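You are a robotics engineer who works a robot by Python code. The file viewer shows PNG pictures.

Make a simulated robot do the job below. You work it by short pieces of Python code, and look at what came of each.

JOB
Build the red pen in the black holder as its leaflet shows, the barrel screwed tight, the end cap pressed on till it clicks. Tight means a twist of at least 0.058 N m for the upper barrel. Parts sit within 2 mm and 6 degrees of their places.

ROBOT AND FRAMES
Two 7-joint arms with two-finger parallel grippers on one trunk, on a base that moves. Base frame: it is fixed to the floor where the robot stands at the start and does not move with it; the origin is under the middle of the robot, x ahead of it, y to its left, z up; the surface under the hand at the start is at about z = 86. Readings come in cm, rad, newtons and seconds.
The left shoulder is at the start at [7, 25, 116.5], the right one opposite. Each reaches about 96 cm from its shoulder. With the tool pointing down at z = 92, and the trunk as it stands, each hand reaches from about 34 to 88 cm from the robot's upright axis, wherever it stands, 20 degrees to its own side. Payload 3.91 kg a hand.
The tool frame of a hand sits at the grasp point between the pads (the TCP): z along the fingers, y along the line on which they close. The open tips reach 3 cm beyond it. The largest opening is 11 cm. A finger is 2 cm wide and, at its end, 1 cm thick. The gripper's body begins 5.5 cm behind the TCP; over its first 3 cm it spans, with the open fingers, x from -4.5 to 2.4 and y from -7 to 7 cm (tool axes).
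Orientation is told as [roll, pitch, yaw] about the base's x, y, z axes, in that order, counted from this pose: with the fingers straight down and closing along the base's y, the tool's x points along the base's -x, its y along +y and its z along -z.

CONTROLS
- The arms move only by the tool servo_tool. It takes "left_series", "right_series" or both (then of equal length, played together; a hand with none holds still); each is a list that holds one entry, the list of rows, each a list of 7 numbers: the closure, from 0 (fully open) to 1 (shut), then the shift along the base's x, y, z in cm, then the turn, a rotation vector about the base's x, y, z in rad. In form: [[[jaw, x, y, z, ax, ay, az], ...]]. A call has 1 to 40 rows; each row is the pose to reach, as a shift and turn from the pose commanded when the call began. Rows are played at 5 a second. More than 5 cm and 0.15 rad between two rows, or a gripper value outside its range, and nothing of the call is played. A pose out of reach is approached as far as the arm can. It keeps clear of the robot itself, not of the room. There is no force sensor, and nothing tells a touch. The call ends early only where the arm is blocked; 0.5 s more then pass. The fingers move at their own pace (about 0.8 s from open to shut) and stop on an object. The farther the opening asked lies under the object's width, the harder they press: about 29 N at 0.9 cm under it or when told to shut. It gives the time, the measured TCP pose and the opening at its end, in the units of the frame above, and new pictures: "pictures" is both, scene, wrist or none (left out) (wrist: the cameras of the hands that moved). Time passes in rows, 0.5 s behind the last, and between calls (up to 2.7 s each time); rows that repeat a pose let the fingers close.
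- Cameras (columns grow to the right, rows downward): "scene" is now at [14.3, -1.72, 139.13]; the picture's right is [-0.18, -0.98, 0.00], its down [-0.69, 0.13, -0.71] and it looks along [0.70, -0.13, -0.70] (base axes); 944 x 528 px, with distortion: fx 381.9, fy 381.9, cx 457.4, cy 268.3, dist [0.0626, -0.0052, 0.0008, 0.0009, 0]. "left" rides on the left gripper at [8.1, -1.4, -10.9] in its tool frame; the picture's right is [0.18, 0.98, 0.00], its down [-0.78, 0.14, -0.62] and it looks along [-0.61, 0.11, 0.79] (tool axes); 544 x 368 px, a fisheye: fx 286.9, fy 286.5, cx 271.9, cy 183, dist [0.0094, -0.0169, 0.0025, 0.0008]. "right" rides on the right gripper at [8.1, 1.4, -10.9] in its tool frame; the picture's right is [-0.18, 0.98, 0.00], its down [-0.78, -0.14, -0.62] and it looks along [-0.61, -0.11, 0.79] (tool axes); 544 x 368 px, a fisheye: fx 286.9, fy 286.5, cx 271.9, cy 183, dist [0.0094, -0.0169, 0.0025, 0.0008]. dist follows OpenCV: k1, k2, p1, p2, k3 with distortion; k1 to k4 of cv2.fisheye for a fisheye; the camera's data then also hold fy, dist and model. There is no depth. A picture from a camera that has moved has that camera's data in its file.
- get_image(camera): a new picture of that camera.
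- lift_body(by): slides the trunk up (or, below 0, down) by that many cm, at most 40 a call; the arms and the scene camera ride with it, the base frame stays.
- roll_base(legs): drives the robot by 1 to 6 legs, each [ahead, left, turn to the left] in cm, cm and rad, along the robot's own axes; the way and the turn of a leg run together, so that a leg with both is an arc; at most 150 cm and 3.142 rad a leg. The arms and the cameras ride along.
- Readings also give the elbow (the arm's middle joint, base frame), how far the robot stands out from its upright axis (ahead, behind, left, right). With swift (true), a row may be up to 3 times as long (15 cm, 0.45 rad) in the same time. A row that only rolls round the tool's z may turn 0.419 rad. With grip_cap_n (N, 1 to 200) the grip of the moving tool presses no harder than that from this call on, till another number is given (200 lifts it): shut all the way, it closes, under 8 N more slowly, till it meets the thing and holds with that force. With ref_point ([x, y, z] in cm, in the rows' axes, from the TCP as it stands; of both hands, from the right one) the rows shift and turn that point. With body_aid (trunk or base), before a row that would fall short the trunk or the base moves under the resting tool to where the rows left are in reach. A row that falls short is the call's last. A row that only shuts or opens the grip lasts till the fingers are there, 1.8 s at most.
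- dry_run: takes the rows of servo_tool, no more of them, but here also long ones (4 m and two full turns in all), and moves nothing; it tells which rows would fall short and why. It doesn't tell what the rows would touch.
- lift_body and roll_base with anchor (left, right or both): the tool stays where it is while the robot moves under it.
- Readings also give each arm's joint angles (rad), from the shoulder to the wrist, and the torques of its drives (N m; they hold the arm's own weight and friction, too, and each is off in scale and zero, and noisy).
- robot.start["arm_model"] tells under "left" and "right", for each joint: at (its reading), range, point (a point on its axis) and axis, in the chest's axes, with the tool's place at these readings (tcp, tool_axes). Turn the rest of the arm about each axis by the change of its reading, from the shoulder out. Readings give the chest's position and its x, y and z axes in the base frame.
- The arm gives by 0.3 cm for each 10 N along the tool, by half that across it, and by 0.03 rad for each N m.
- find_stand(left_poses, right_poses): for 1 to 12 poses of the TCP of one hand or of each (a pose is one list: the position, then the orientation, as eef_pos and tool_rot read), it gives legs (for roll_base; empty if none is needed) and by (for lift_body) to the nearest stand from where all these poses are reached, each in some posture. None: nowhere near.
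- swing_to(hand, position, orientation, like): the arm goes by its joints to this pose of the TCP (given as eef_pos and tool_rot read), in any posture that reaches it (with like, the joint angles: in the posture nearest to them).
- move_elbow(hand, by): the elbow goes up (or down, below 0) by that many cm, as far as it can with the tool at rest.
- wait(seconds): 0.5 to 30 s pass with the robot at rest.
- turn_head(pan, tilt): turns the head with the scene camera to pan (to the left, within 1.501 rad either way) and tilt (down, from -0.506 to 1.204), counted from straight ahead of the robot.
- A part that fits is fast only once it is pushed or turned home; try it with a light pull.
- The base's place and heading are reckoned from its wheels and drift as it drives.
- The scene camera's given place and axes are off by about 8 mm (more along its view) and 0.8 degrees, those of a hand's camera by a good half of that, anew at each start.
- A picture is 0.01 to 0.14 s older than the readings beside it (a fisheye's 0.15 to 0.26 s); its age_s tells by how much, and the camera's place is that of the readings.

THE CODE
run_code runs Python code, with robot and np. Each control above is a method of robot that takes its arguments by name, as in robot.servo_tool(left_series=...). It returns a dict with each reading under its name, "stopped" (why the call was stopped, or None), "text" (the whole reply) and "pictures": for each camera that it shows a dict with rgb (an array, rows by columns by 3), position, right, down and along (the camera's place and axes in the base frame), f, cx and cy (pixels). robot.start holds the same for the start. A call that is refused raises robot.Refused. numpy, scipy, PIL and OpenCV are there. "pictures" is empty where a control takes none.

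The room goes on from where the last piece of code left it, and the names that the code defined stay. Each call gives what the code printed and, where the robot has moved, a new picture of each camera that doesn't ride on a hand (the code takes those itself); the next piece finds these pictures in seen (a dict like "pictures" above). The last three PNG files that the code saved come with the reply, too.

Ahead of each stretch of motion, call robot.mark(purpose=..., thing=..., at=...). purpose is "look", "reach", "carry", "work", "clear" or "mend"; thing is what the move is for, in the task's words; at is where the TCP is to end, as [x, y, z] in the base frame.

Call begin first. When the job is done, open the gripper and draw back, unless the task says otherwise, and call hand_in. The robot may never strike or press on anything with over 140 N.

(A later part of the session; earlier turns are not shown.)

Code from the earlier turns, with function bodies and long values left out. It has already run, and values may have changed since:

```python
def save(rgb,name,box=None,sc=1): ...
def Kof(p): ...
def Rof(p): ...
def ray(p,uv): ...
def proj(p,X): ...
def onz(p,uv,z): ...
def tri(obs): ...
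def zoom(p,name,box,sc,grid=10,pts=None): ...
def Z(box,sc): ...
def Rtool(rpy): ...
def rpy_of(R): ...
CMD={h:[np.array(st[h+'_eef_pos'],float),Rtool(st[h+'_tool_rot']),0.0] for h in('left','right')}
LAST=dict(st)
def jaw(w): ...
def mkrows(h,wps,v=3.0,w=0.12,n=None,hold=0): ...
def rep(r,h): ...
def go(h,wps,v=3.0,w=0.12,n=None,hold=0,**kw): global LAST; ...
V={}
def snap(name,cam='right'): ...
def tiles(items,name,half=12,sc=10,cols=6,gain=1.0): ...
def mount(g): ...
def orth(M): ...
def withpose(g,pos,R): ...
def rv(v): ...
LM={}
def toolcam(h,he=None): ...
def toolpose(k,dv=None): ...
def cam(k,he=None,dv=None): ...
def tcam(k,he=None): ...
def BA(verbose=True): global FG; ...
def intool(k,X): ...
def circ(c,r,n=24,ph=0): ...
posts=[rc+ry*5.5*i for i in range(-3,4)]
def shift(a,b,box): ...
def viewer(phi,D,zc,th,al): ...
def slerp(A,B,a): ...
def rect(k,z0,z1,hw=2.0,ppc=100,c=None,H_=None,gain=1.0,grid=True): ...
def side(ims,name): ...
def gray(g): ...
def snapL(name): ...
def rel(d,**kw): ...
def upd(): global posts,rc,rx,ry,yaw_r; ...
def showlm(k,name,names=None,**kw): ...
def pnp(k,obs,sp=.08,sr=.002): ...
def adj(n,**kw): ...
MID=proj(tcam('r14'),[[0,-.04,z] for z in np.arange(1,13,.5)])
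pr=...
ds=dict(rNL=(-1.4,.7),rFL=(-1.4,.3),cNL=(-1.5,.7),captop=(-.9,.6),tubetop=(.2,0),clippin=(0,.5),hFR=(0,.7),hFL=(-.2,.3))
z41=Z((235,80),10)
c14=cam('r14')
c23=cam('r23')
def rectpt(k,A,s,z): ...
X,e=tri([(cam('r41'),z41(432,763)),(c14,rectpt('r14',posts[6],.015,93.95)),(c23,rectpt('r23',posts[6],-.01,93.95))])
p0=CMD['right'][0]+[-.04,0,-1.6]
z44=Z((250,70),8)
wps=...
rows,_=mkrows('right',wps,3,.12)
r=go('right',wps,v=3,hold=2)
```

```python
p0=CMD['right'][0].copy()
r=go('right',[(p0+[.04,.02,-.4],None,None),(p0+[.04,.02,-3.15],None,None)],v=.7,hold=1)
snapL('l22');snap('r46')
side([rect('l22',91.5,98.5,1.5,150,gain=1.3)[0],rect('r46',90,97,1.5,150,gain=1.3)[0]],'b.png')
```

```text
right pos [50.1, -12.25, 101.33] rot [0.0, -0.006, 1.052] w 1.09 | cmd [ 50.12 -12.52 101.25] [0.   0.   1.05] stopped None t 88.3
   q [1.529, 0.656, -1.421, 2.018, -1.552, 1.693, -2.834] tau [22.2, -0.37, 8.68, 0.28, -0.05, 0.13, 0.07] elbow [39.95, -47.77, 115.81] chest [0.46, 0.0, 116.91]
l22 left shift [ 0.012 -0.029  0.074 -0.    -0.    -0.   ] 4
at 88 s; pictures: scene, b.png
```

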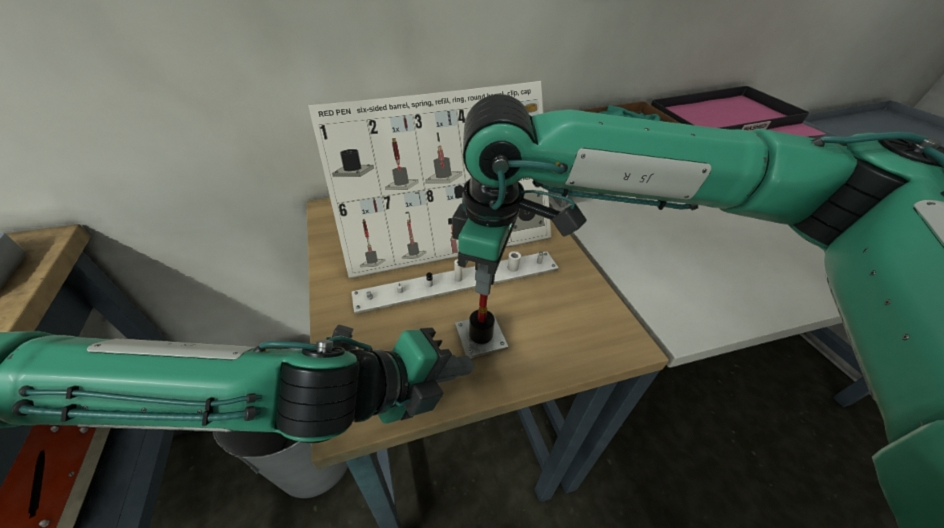

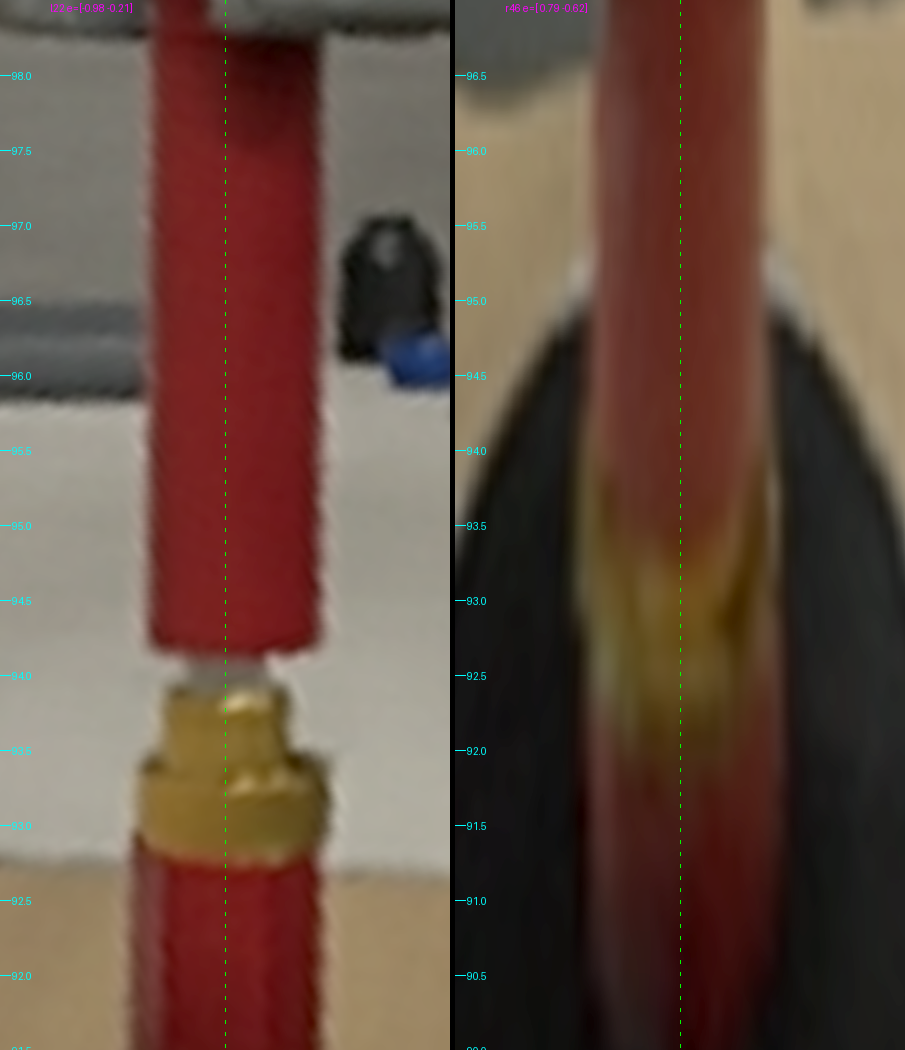

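```python
p0=CMD['right'][0].copy()
r=go('right',[(p0+[.06,0,-.08],None,None),(p0+[.06,0,-.47],None,None)],v=.15,hold=1)
snapL('l23');snap('r47')
side([rect('l23',91.5,101.5,1.5,110,gain=1.3)[0],rect('r47',91,101,1.5,110,gain=1.3)[0]],'b.png')
def redspan(k,z0=92.9,z1=101):
    I,raw,s,z,e=rect(k,z0,z1,1.2,100);f=raw.astype(float);red=(f[...,0]-1.6*f[...,1])/(f.sum(-1)+20)
    col=red[:,90:150].mean(1);out=[]
    m=col[(z>95)&(z<96)].mean();lo=col[(z>93.0)&(z<93.15)].mean();th=(m+lo)/2
    i=np.where((col>th)&(z<95))[0].max();zb=z[i]
    for za in(94.5,95.5,97.2):
        row=red[(z>za-.25)&(z<za+.25)].mean(0);t=(row[100:140].mean()+row[:30].mean())/2;j=np.where(row>t)[0];out.append(round((s[j.min()]+s[j.max()])/2,3))
    return round(zb,3),out
print(redspan('l22'),redspan('l23'))
```

```text
right pos [50.16, -12.25, 100.99] rot [-0.002, -0.006, 1.052] w 1.09 | cmd [ 50.18 -12.52 100.78] [0.   0.   1.05] stopped None t 89.8
   q [1.525, 0.656, -1.424, 2.014, -1.559, 1.689, -2.84] tau [19.71, -0.71, 7.24, 0.45, -0.02, 0.02, 0.01] elbow [40.02, -47.98, 115.6] chest [0.42, 0.01, 116.92]
l23 left shift [-0.012 -0.031  0.084 -0.    -0.    -0.   ] 4
(np.float64(94.145), [np.float64(0.07), np.float64(0.065), np.float64(0.08)]) (np.float64(93.825), [np.float64(-0.105), np.float64(-0.1), np.float64(-0.095)])
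at 90 s; pictures: scene, b.png
```

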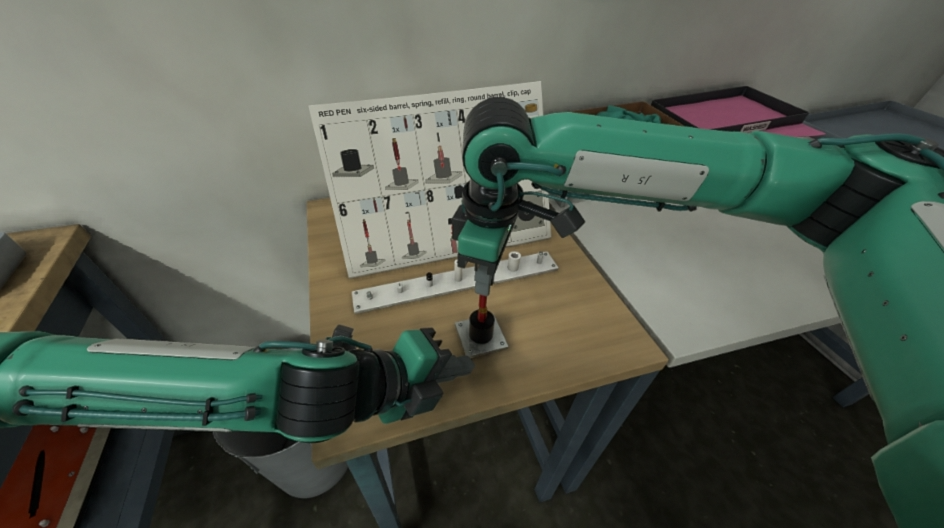

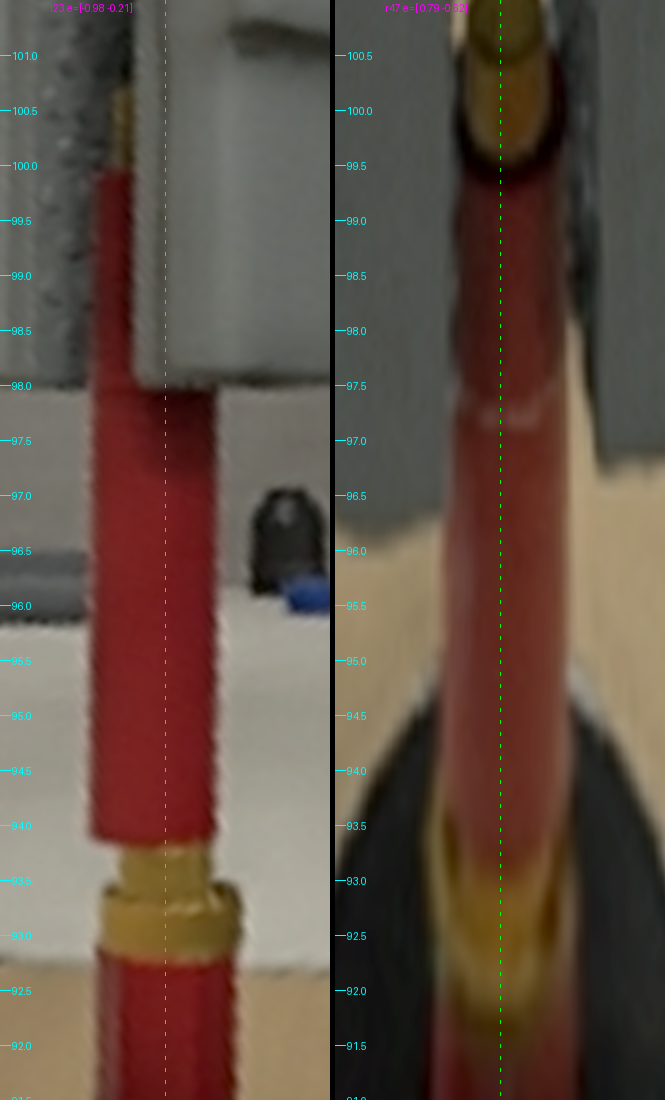

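```python
robot.mark(purpose='mend',thing='round barrel',at=[50.1,-12.3,101.05])
p0=CMD['right'][0].copy()
r=go('right',[(p0+[0,0,.24],None,None),(p0+[-.06,0,.24],None,None)],n=3,hold=1)
snapL('l24');snap('r48')
side([rect('l24',91.5,98.5,1.5,150,gain=1.3)[0],rect('r48',90,97,1.5,150,gain=1.3)[0]],'b.png')
print(redspan('l24'))
```

```text
right pos [50.08, -12.26, 101.09] rot [0.0, -0.006, 1.052] w 1.09 | cmd [ 50.12 -12.52 101.02] [0.   0.   1.05] stopped None t 90.7
   q [1.525, 0.656, -1.422, 2.016, -1.557, 1.689, -2.836] tau [21.26, 0.46, 8.78, 0.56, -0.06, -0.02, 0.06] elbow [40.02, -47.98, 115.6] chest [0.46, 0.0, 116.91]
l24 left shift [ 0.02  -0.026  0.068 -0.     0.     0.   ] 4
(np.float64(93.825), [np.float64(-0.05), np.float64(-0.06), np.float64(-0.05)])
at 91 s; pictures: scene, b.png
```

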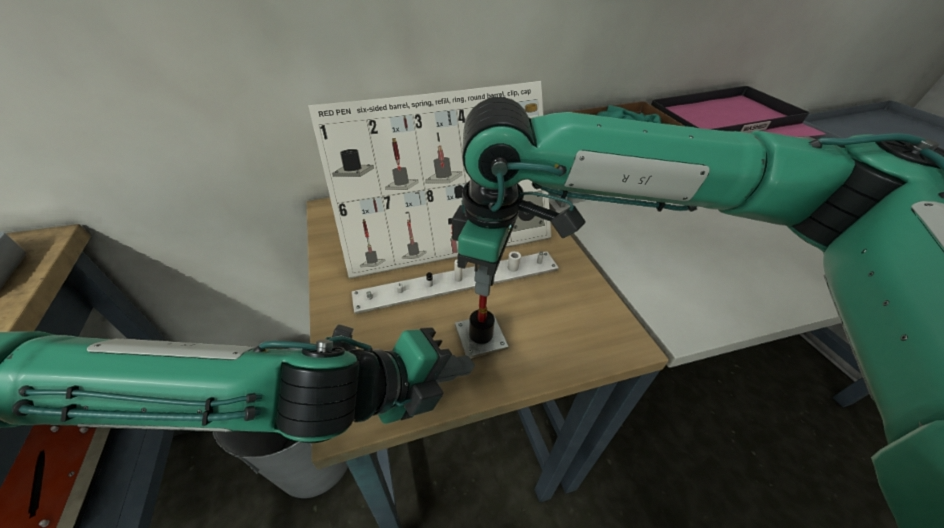

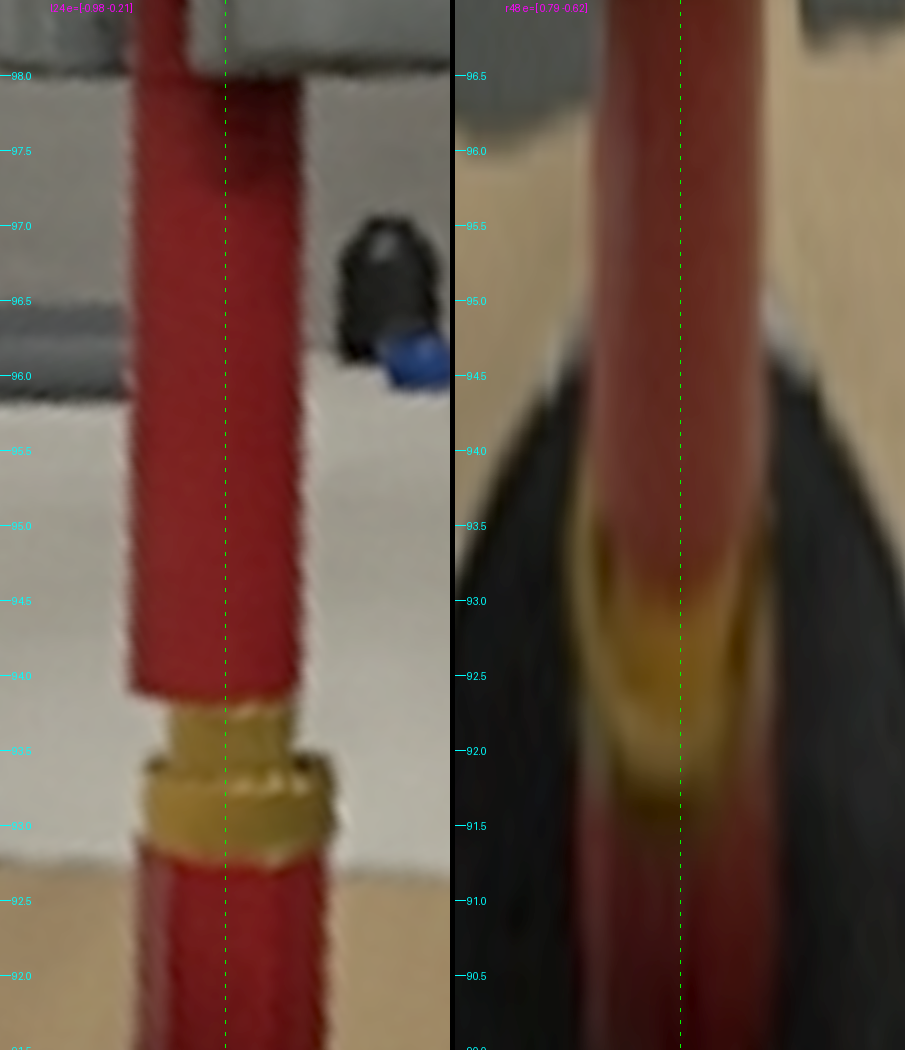

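```python
p0=CMD['right'][0].copy()
r=go('right',[(p0+[0,0,.14],None,None),(p0+[-.06,-.01,.14],None,None)],n=3,hold=1)
snapL('l25');snap('r49')
side([rect('l25',91.5,98.5,1.5,150,gain=1.3)[0],rect('r49',90,97,1.5,150,gain=1.3)[0]],'b.png')
print(redspan('l25'))
```

```text
right pos [49.94, -12.33, 101.19] rot [0.0, -0.006, 1.052] w 1.09 | cmd [ 50.06 -12.53 101.16] [0.   0.   1.05] stopped None t 91.6
   q [1.527, 0.656, -1.421, 2.018, -1.555, 1.691, -2.834] tau [22.35, 0.45, 8.83, 0.73, -0.04, 0.04, 0.06] elbow [40.02, -47.98, 115.6] chest [0.47, 0.0, 116.91]
l25 left shift [ 0.01  -0.028  0.078 -0.    -0.    -0.   ] 4
(np.float64(93.955), [np.float64(-0.04), np.float64(-0.04), np.float64(-0.03)])
at 92 s; pictures: scene, b.png
```

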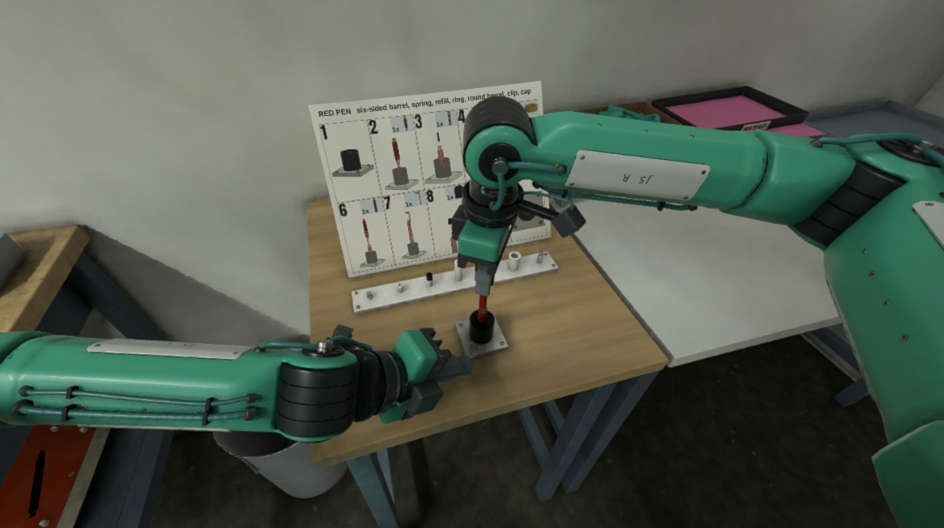

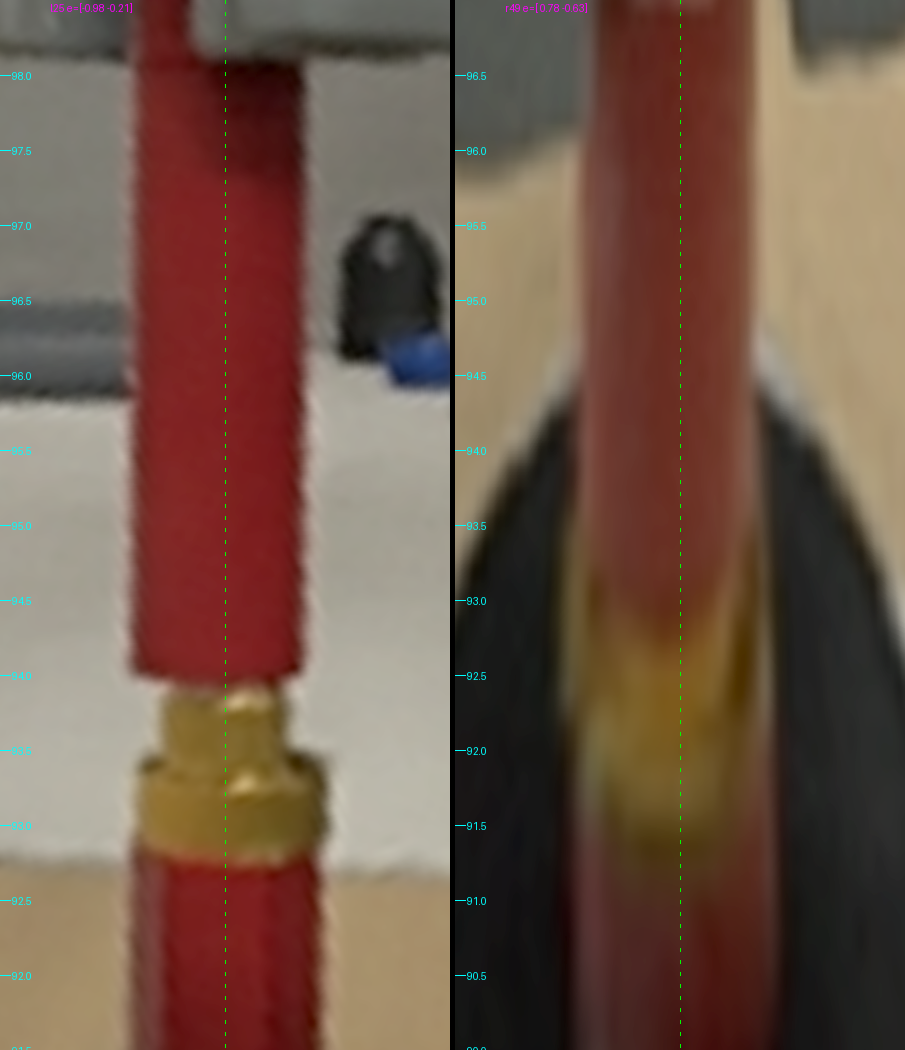

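```python
p0=CMD['right'][0].copy()
r=go('right',[(p0+[-.02,-.05,-.08],None,None)],n=2,hold=1)
snapL('l26');snap('r50')
side([rect('l26',91.5,98.5,1.5,150,gain=1.3)[0],rect('r50',90,97,1.5,150,gain=1.6)[0]],'b.png')
print(redspan('l26'))
```

```text
right pos [49.94, -12.45, 101.23] rot [0.0, -0.006, 1.052] w 1.09 | cmd [ 50.04 -12.58 101.08] [0.   0.   1.05] stopped None t 92.4
   q [1.525, 0.658, -1.422, 2.019, -1.557, 1.691, -2.836] tau [21.39, 0.3, 8.7, 0.76, -0.1, 0.02, 0.02] elbow [39.93, -47.61, 115.89] chest [0.46, 0.0, 116.91]
l26 left shift [ 0.013 -0.033  0.073 -0.    -0.    -0.   ] 4
(np.float64(93.965), [np.float64(0.04), np.float64(0.04), np.float64(0.05)])
at 92 s; pictures: scene, b.png
```

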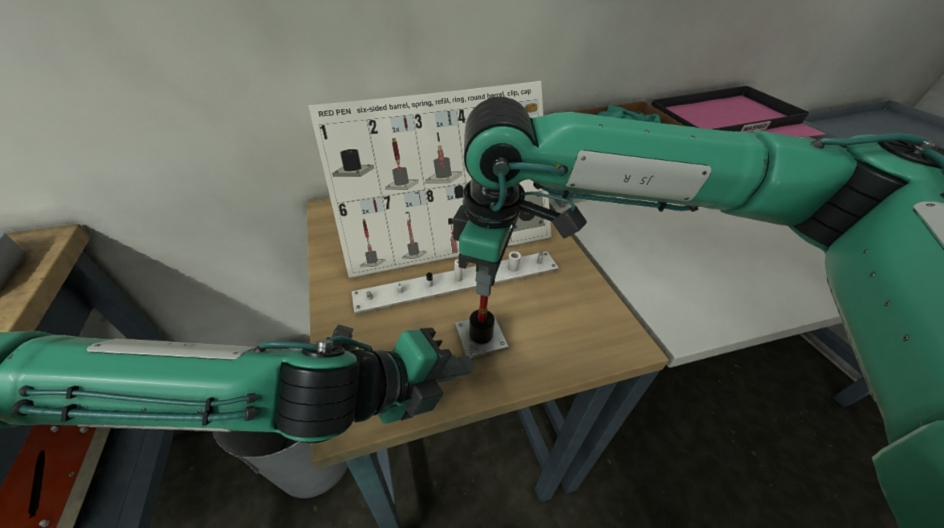

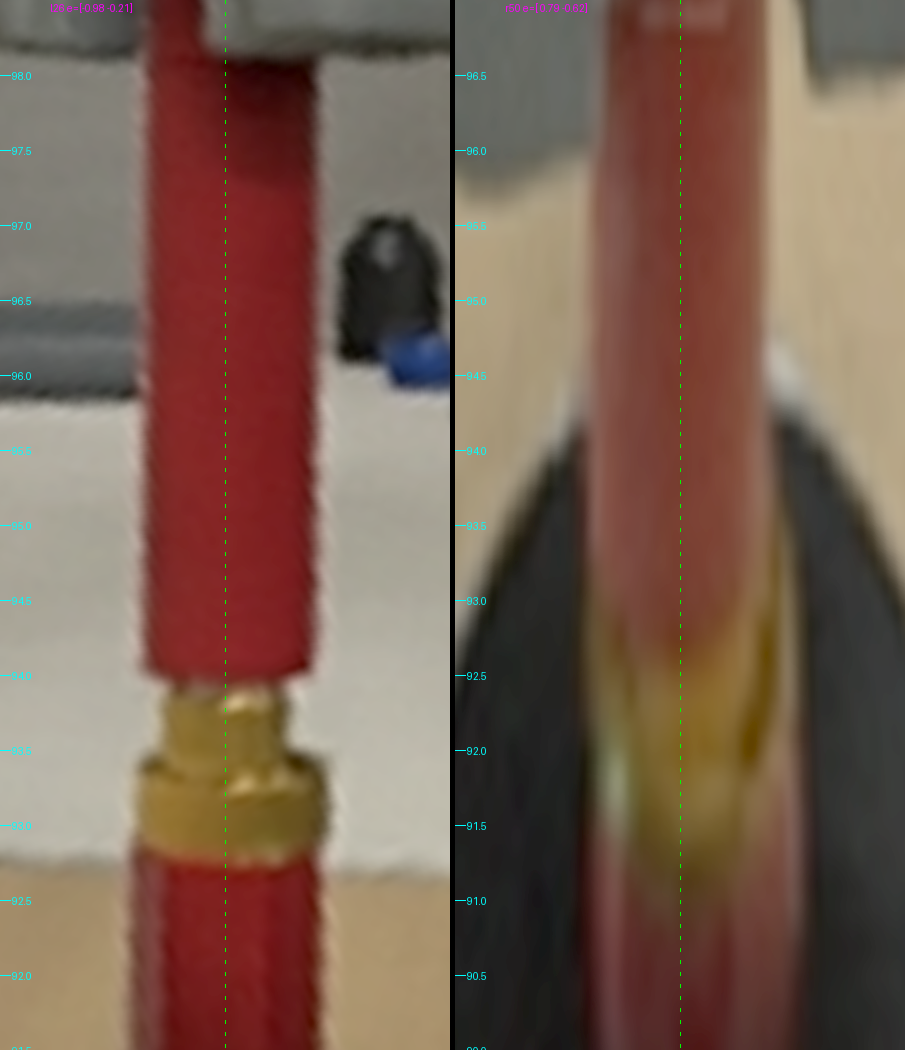

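```python
p0=CMD['right'][0].copy()
r=go('right',[(p0+[.02,-.08,-.03],None,None)],n=2,hold=1)
snapL('l27');snap('r51')
side([rect('l27',91.5,98.5,1.5,150,gain=1.3)[0],rect('r51',90,97,1.5,150,gain=1.6)[0]],'b.png')
print(redspan('l27'))
```

```text
right pos [49.93, -12.45, 101.22] rot [0.0, -0.006, 1.052] w 1.09 | cmd [ 50.06 -12.66 101.05] [0.   0.   1.05] stopped None t 93.1
   q [1.525, 0.658, -1.422, 2.019, -1.557, 1.691, -2.836] tau [21.7, -0.57, 8.73, 0.45, -0.05, 0.06, 0.01] elbow [39.93, -47.61, 115.89] chest [0.46, 0.0, 116.91]
l27 left shift [ 0.014 -0.037  0.07  -0.    -0.    -0.   ] 4
(np.float64(93.895), [np.float64(0.07), np.float64(0.07), np.float64(0.08)])
at 93 s; pictures: scene, b.png
```

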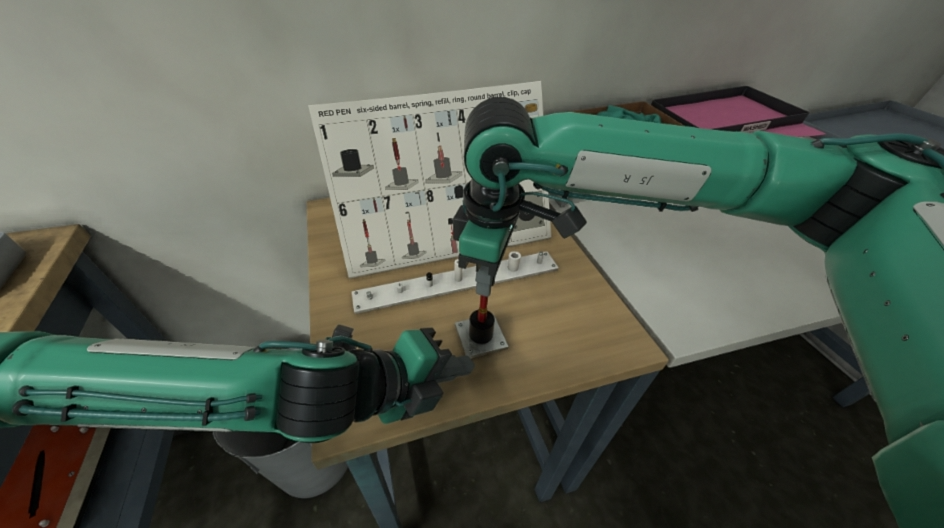

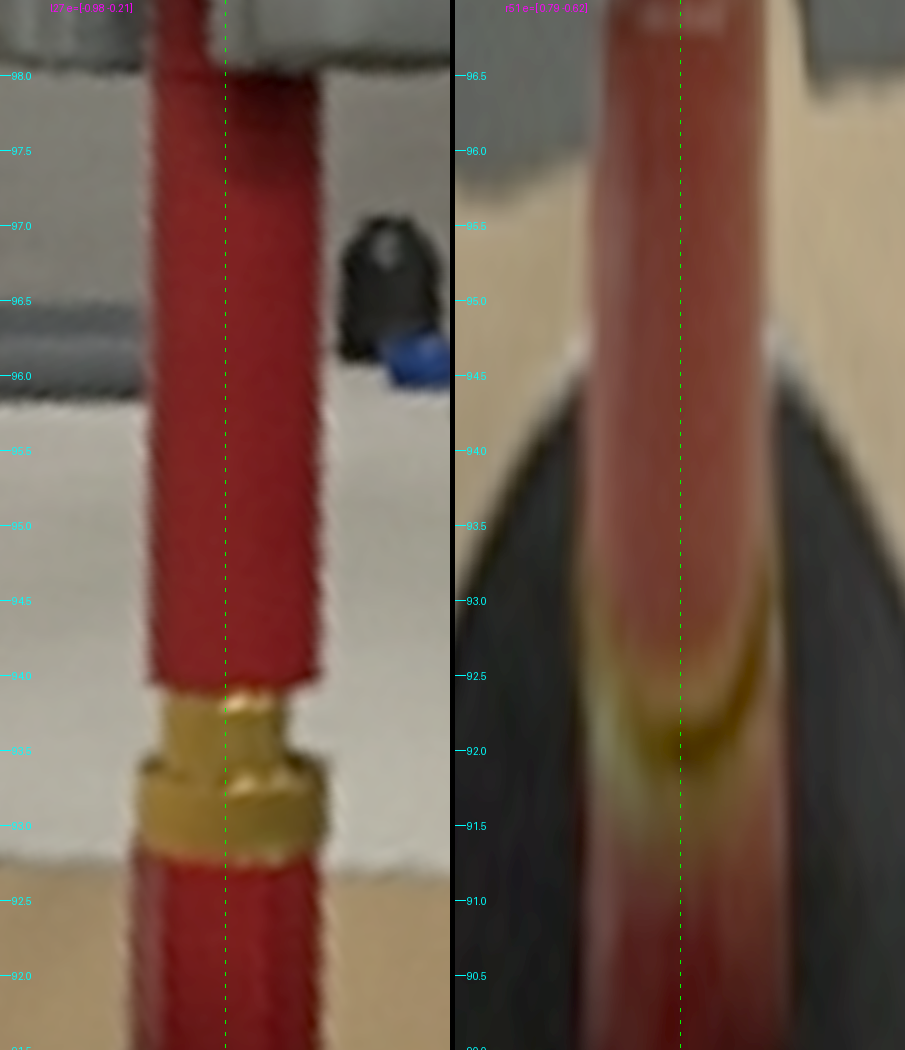

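```python
robot.mark(purpose='carry',thing='round barrel',at=[50.05,-12.35,100.8])
r=rel([0,0,-.3],v=.12,hold=1)
snapL('l28');snap('r52')
side([rect('l28',91.5,98.5,1.5,150,gain=1.3)[0],rect('r52',90,97,1.5,150,gain=1.6)[0]],'b.png')
print(redspan('l28'))
```

```text
right pos [50.05, -12.51, 100.88] rot [0.0, -0.006, 1.052] w 1.09 | cmd [ 50.06 -12.66 100.75] [0.   0.   1.05] stopped None t 94.4
   q [1.522, 0.66, -1.424, 2.019, -1.56, 1.688, -2.836] tau [21.69, 0.47, 8.92, 0.55, 0.01, 0.06, 0.02] elbow [39.92, -47.77, 115.8] chest [0.47, 0.0, 116.91]
l28 left shift [ 0.012 -0.031  0.074 -0.    -0.    -0.   ] 4
(np.float64(93.645), [np.float64(0.045), np.float64(0.045), np.float64(0.045)])
at 94 s; pictures: scene, b.png
```

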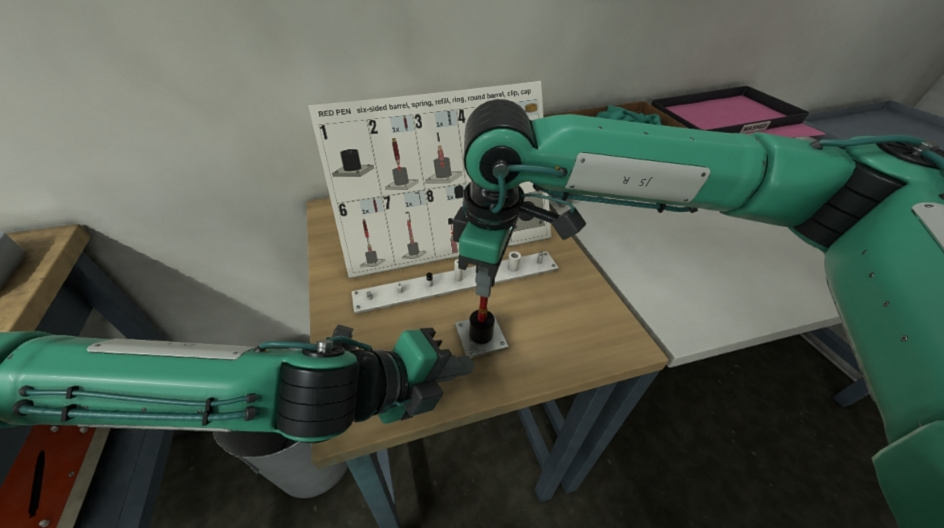

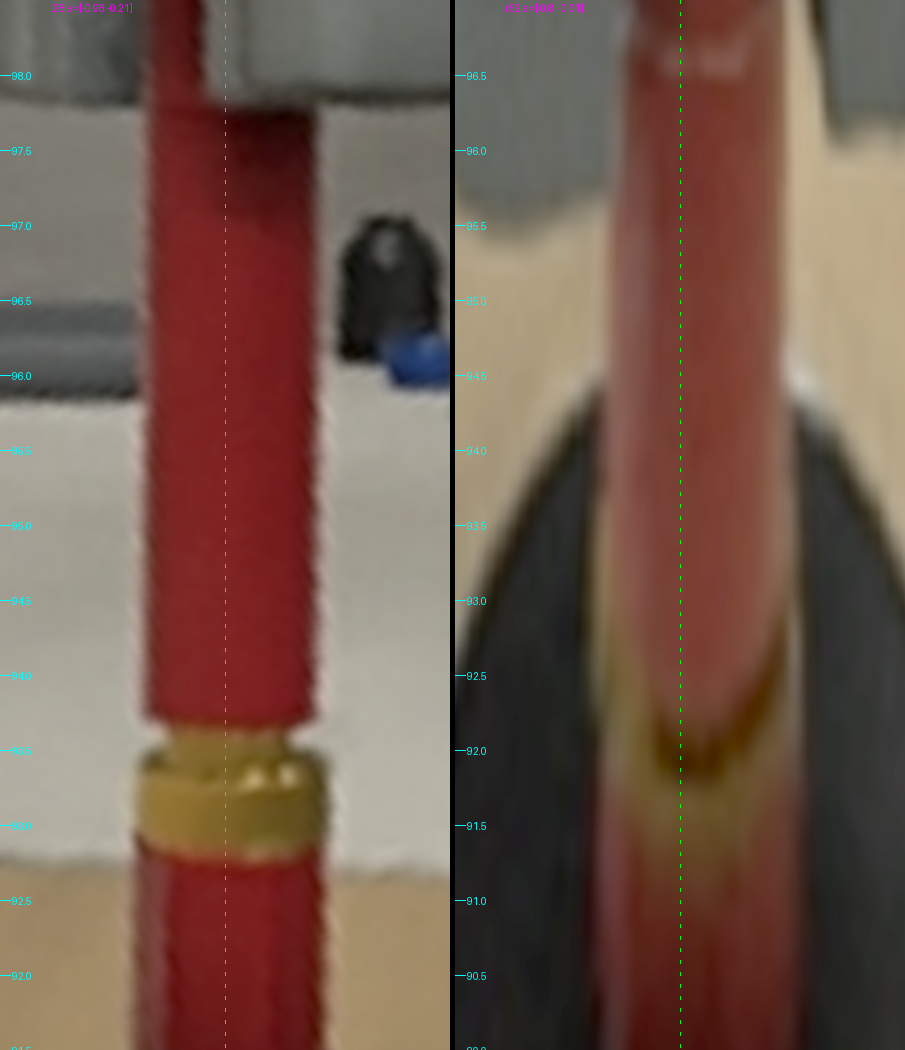

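```python
robot.mark(purpose='work',thing='round barrel',at=[50.05,-12.35,100.5])
r=rel([0,0,-.18],n=2,hold=1)
snapL('l29');snap('r53')
side([rect('l29',91.5,98.5,1.5,150,gain=1.3)[0],rect('r53',90,97,1.5,150,gain=1.6)[0]],'b.png')
print(redspan('l29'))
def rollrows(dyaw,dz=0,step=.3,j=None,dxy=(0,0)):
    n=int(np.ceil(abs(dyaw)/step))+1
    u=np.arange(1,n+1)/n;s=.7*u+.3*(3*u**2-2*u**3)
    j=CMD['right'][2] if j is None else j
    return [[j,float(dxy[0]*a),float(dxy[1]*a),float(dz*a),0.,0.,float(dyaw*a)] for a in s]
print(robot.dry_run(right_series=[rollrows(-5.7,-.2)])['text'])
```

```text
right pos [50.05, -12.51, 100.85] rot [-0.002, -0.006, 1.052] w 1.09 | cmd [ 50.06 -12.66 100.57] [0.   0.   1.05] stopped None t 95.1
   q [1.52, 0.66, -1.424, 2.019, -1.562, 1.688, -2.838] tau [19.15, 0.14, 7.24, 0.26, -0.11, -0.05, 0.03] elbow [39.92, -47.77, 115.8] chest [0.42, 0.01, 116.92]
l29 left shift [-0.004 -0.022  0.087 -0.    -0.    -0.   ] 4
(np.float64(93.625), [np.float64(0.035), np.float64(0.045), np.float64(0.045)])
every row is in reach
at 95 s; pictures: scene, b.png
```

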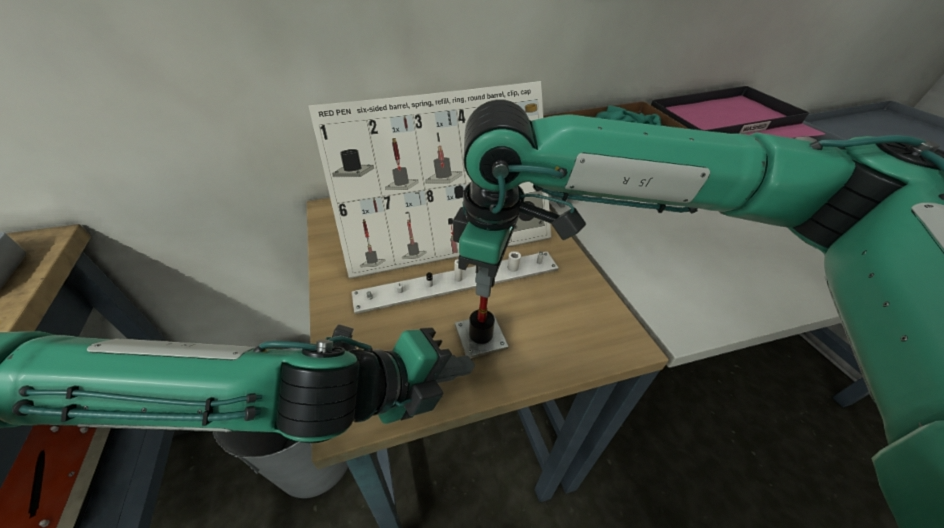

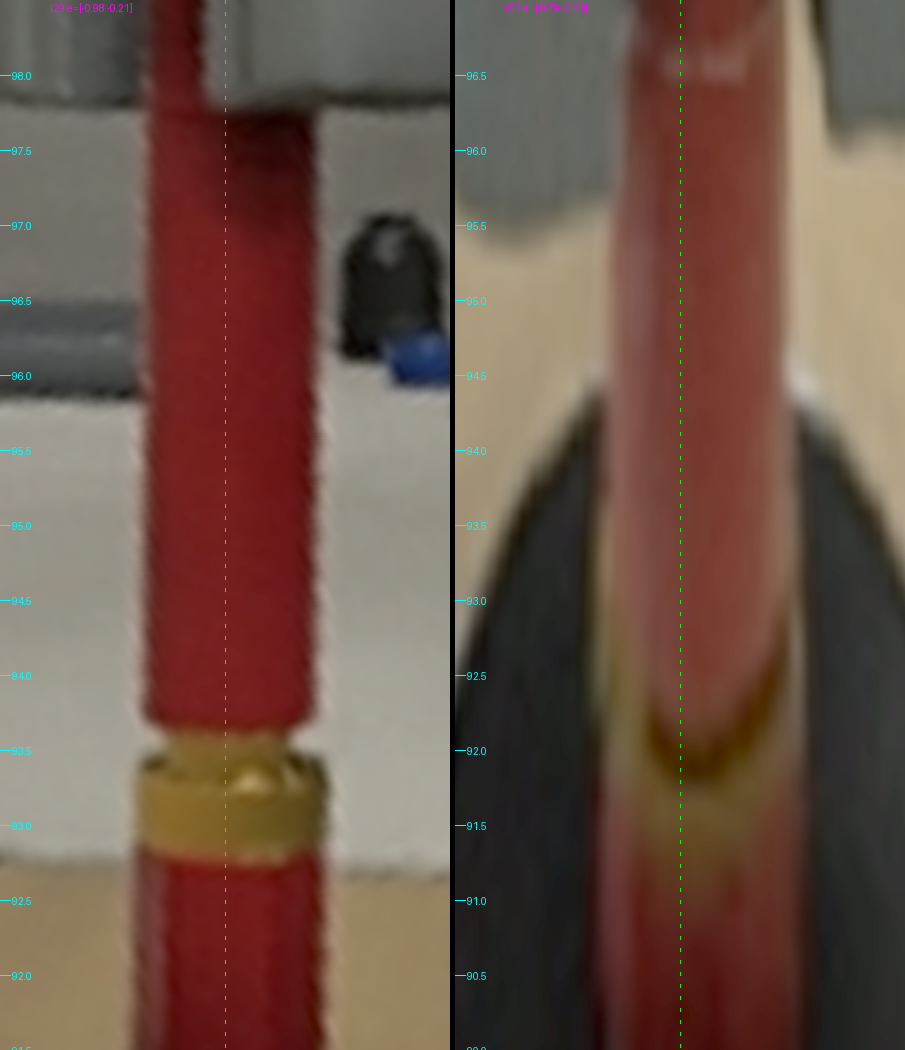

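```python
def roll(dyaw,dz=0,step=.28,j=None,dxy=(0,0),hold=0,**kw):
    global LAST
    rows=rollrows(dyaw,dz,step,j,dxy);rows+=[rows[-1]]*hold
    r=robot.servo_tool(right_series=[rows],**kw)
    c=CMD['right'];CMD['right']=[c[0]+[dxy[0],dxy[1],dz],rv([0,0,dyaw])@c[1],rows[-1][0]]
    LAST=r;rep(r,'right')
    if r['stopped']: print(r['text'])
    return r
try: r=roll(-2.2,-.03,hold=1)
except robot.Refused as e:
    print('refused',e); r=roll(-2.2,-.03,step=.13,hold=1)
snapL('l30');snap('r54')
side([rect('l30',91.5,101.5,1.5,110,gain=1.3)[0],zoom(V['r54'],None,(245,70,310,190),9,10)],'b.png')
print(redspan('l30'))
```

```text
right pos [50.09, -12.48, 100.81] rot [-0.004, 0.003, -1.148] w 1.12 | cmd [ 50.06 -12.66 100.54] [ 0.    0.   -1.15] stopped None t 97.3
   q [1.538, 0.658, -1.438, 2.012, -1.546, 1.682, -0.639] tau [20.02, -0.41, 6.96, 0.29, -0.04, 0.18, -0.01] elbow [39.74, -47.94, 115.6] chest [0.26, -0.0, 116.61]
l30 left shift [ 0.002  0.015  0.099 -0.    -0.     0.   ] 4
(np.float64(93.625), [np.float64(0.055), np.float64(0.06), np.float64(0.075)])
at 97 s; pictures: scene, b.png
```

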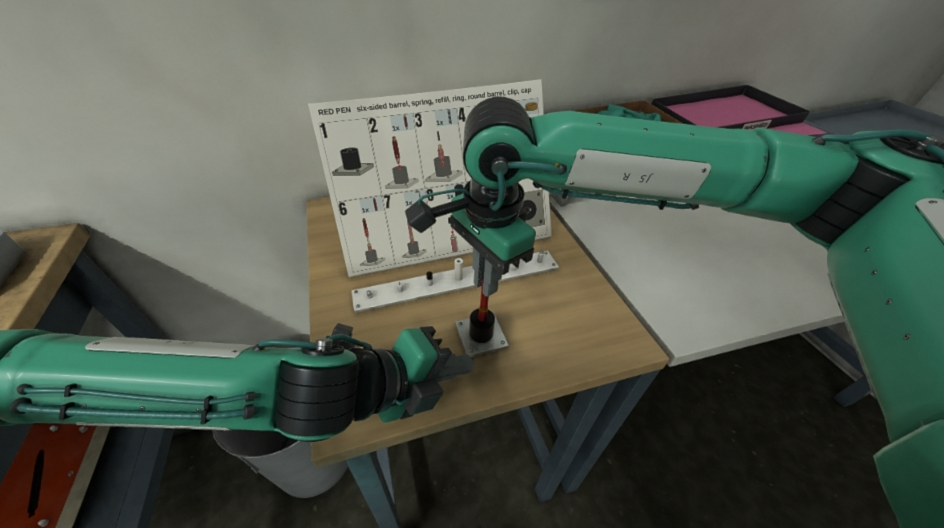

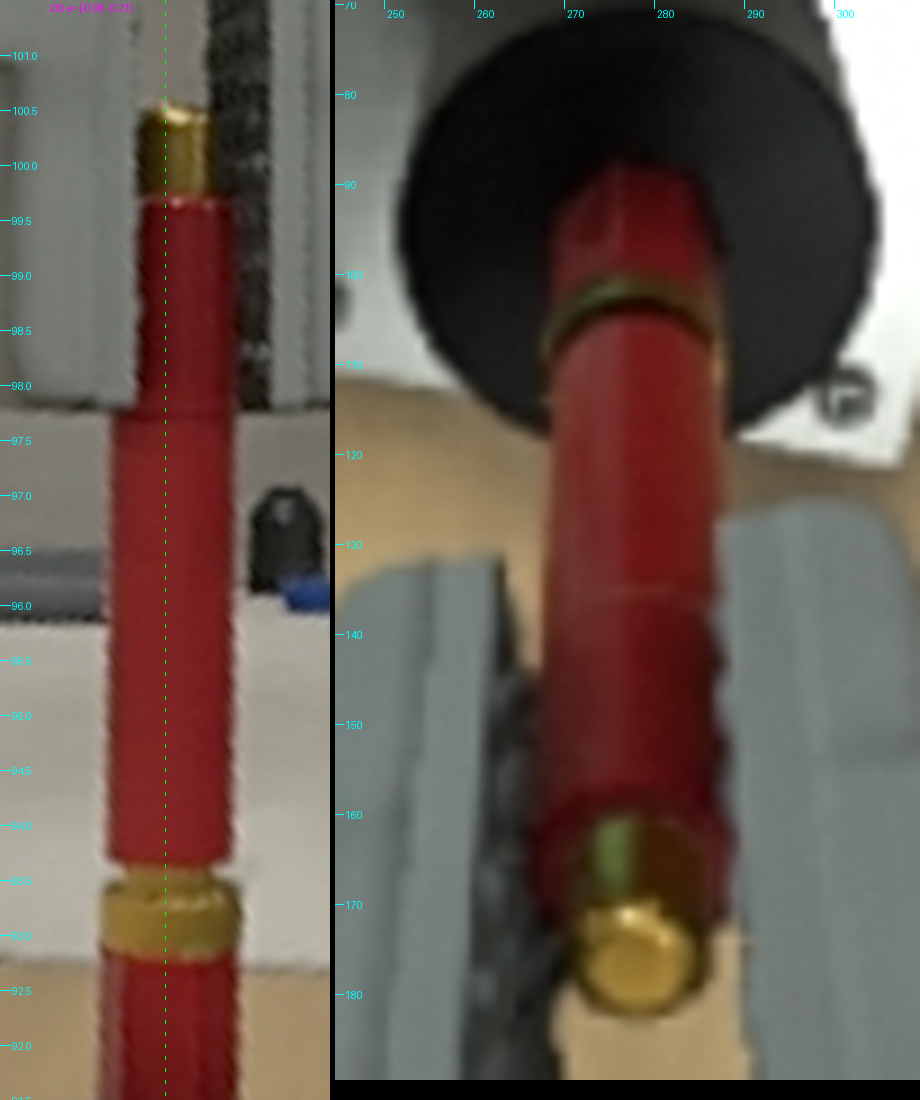

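```python
r=roll(-3.5,-.02,hold=1)
snapL('l31');snap('r55')
side([rect(k,92,95,1.0,200,gain=1.3)[0] for k in('l29','l30','l31')],'a.png')
side([rect('l31',91.5,101.5,1.5,110,gain=1.3)[0],zoom(V['r55'],None,(245,70,310,190),9,10)],'b.png')
print(redspan('l31'))
```

```text
right pos [50.08, -12.43, 100.82] rot [-0.002, -0.003, 1.626] w 1.06 | cmd [ 50.06 -12.66 100.52] [0.    0.    1.633] stopped None t 100.7
   q [1.546, 0.66, -1.457, 2.018, -1.55, 1.665, 2.869] tau [19.92, -0.24, 6.91, 0.34, 0.01, 0.35, 0.08] elbow [39.88, -47.88, 116.16] chest [0.33, -0.02, 116.86]
l31 left shift [-0.004 -0.008  0.095 -0.    -0.    -0.   ] 4
(np.float64(93.565), [np.float64(0.06), np.float64(0.06), np.float64(0.075)])
at 101 s; pictures: scene, a.png, b.png
```

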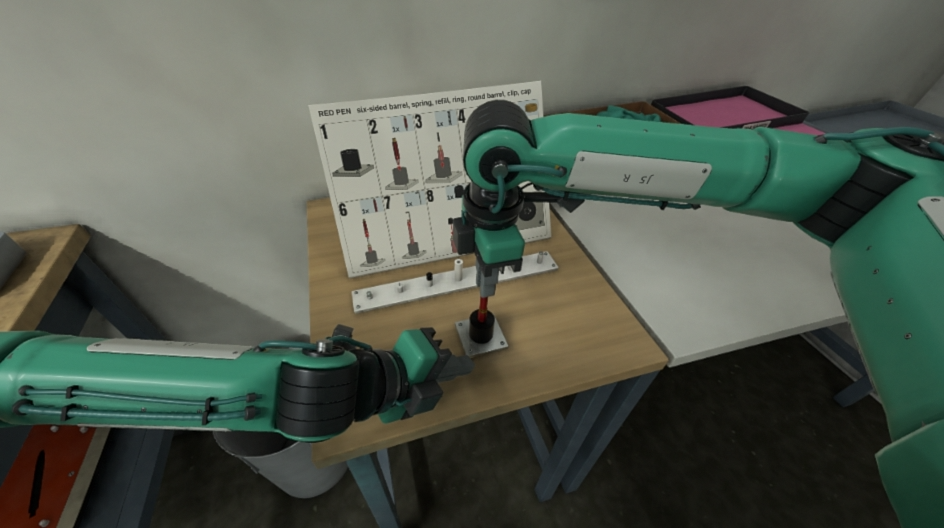

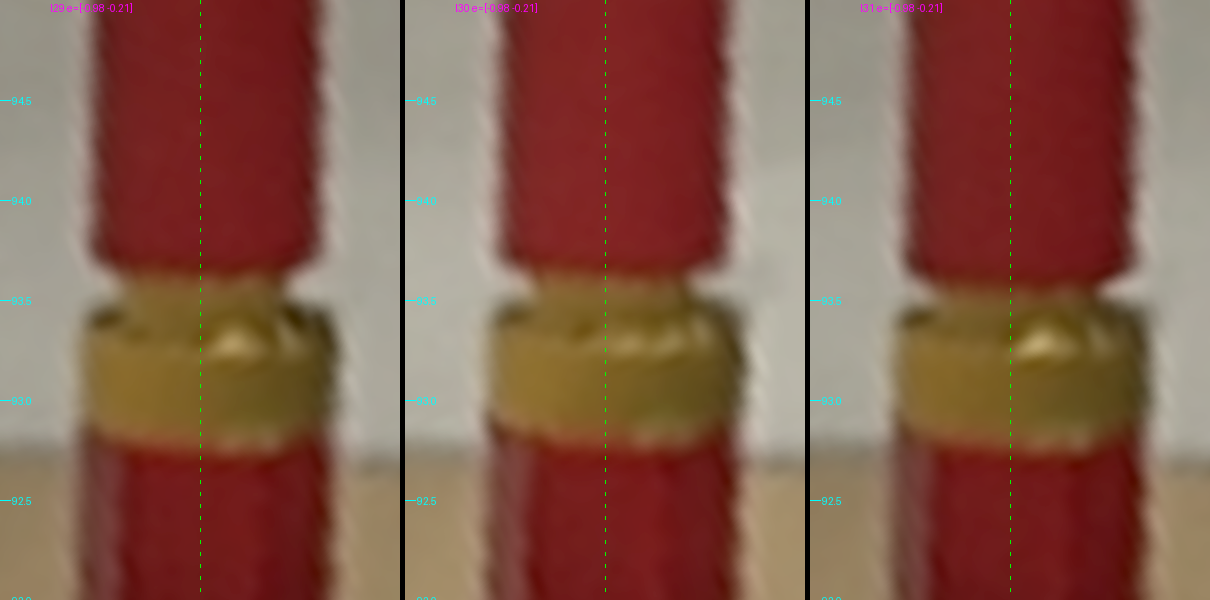

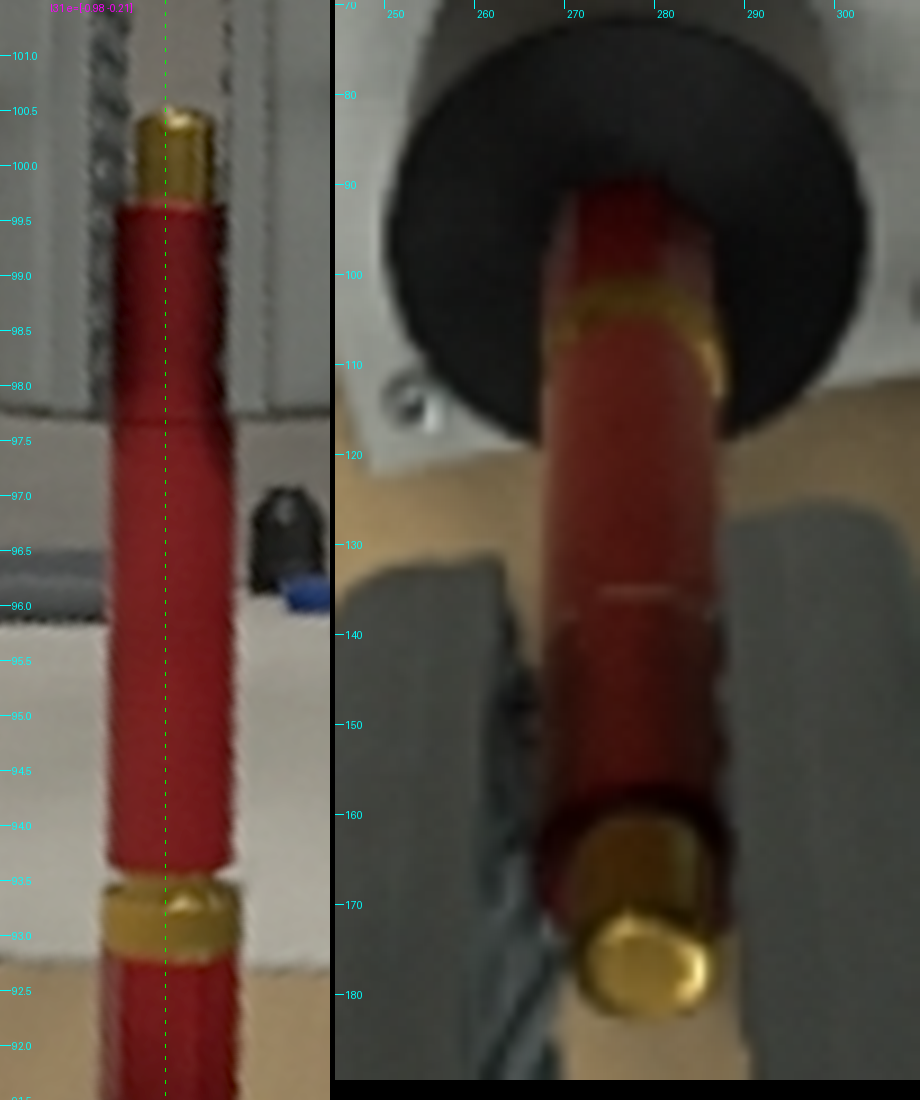

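```python
def regrip(back=5.7,cap=16,dz=0):
    global LAST
    jo=jaw(2.0)
    rows=[[jo,0,0,0,0,0,0]]+rollrows(back,dz,.36,jo)
    rows+=[[1.0]+rows[-1][1:]]*2
    r=robot.servo_tool(right_series=[rows],grip_cap_n=cap)
    c=CMD['right'];CMD['right']=[c[0]+[0,0,dz],rv([0,0,back])@c[1],1.0];LAST=r;rep(r,'right')
    if r['stopped']: print(r['text'])
    return r
robot.mark(purpose='work',thing='round barrel',at=[50.05,-12.4,100.5])
r=regrip()
snapL('l32');print(redspan('l32'))
assert 1.0<r['right_gripper_width']<1.2
r=roll(-5.7,-.17,step=.33,hold=1)
snapL('l33');snap('r56');print(redspan('l33'))
side([rect(k,92,95,1.0,200,gain=1.3)[0] for k in('l31','l32','l33')],'a.png')
side([rect('l33',91.5,101.5,1.5,110,gain=1.3)[0],zoom(V['r56'],None,(245,70,310,190),9,10)],'b.png')
```

```text
right pos [50.07, -12.41, 100.64] rot [0.002, -0.002, 1.051] w 1.11 | cmd [ 50.06 -12.66 100.52] [0.   0.   1.05] stopped None t 106.2
   q [1.52, 0.66, -1.435, 2.018, -1.566, 1.679, -2.838] tau [21.23, 0.39, 8.98, 0.36, 0.07, 0.11, 0.02] elbow [39.7, -47.99, 115.62] chest [0.45, -0.0, 117.13]
l32 left shift [ 0.01  -0.017  0.082 -0.    -0.    -0.   ] 4
(np.float64(93.575), [np.float64(0.035), np.float64(0.035), np.float64(0.03)])
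right pos [49.96, -12.4, 100.47] rot [0.0, -0.005, 1.624] w 1.1 | cmd [ 50.06 -12.66 100.35] [0.    0.    1.633] stopped None t 110.8
   q [1.531, 0.661, -1.449, 2.018, -1.56, 1.667, 2.871] tau [19.82, -0.22, 7.54, 0.48, 0.03, 0.04, 0.0] elbow [39.74, -47.95, 115.84] chest [0.4, 0.01, 117.08]
l33 left shift [-0.004 -0.014  0.086 -0.    -0.    -0.   ] 4
(np.float64(93.475), [np.float64(0.045), np.float64(0.05), np.float64(0.05)])
at 111 s; pictures: scene, a.png, b.png
```

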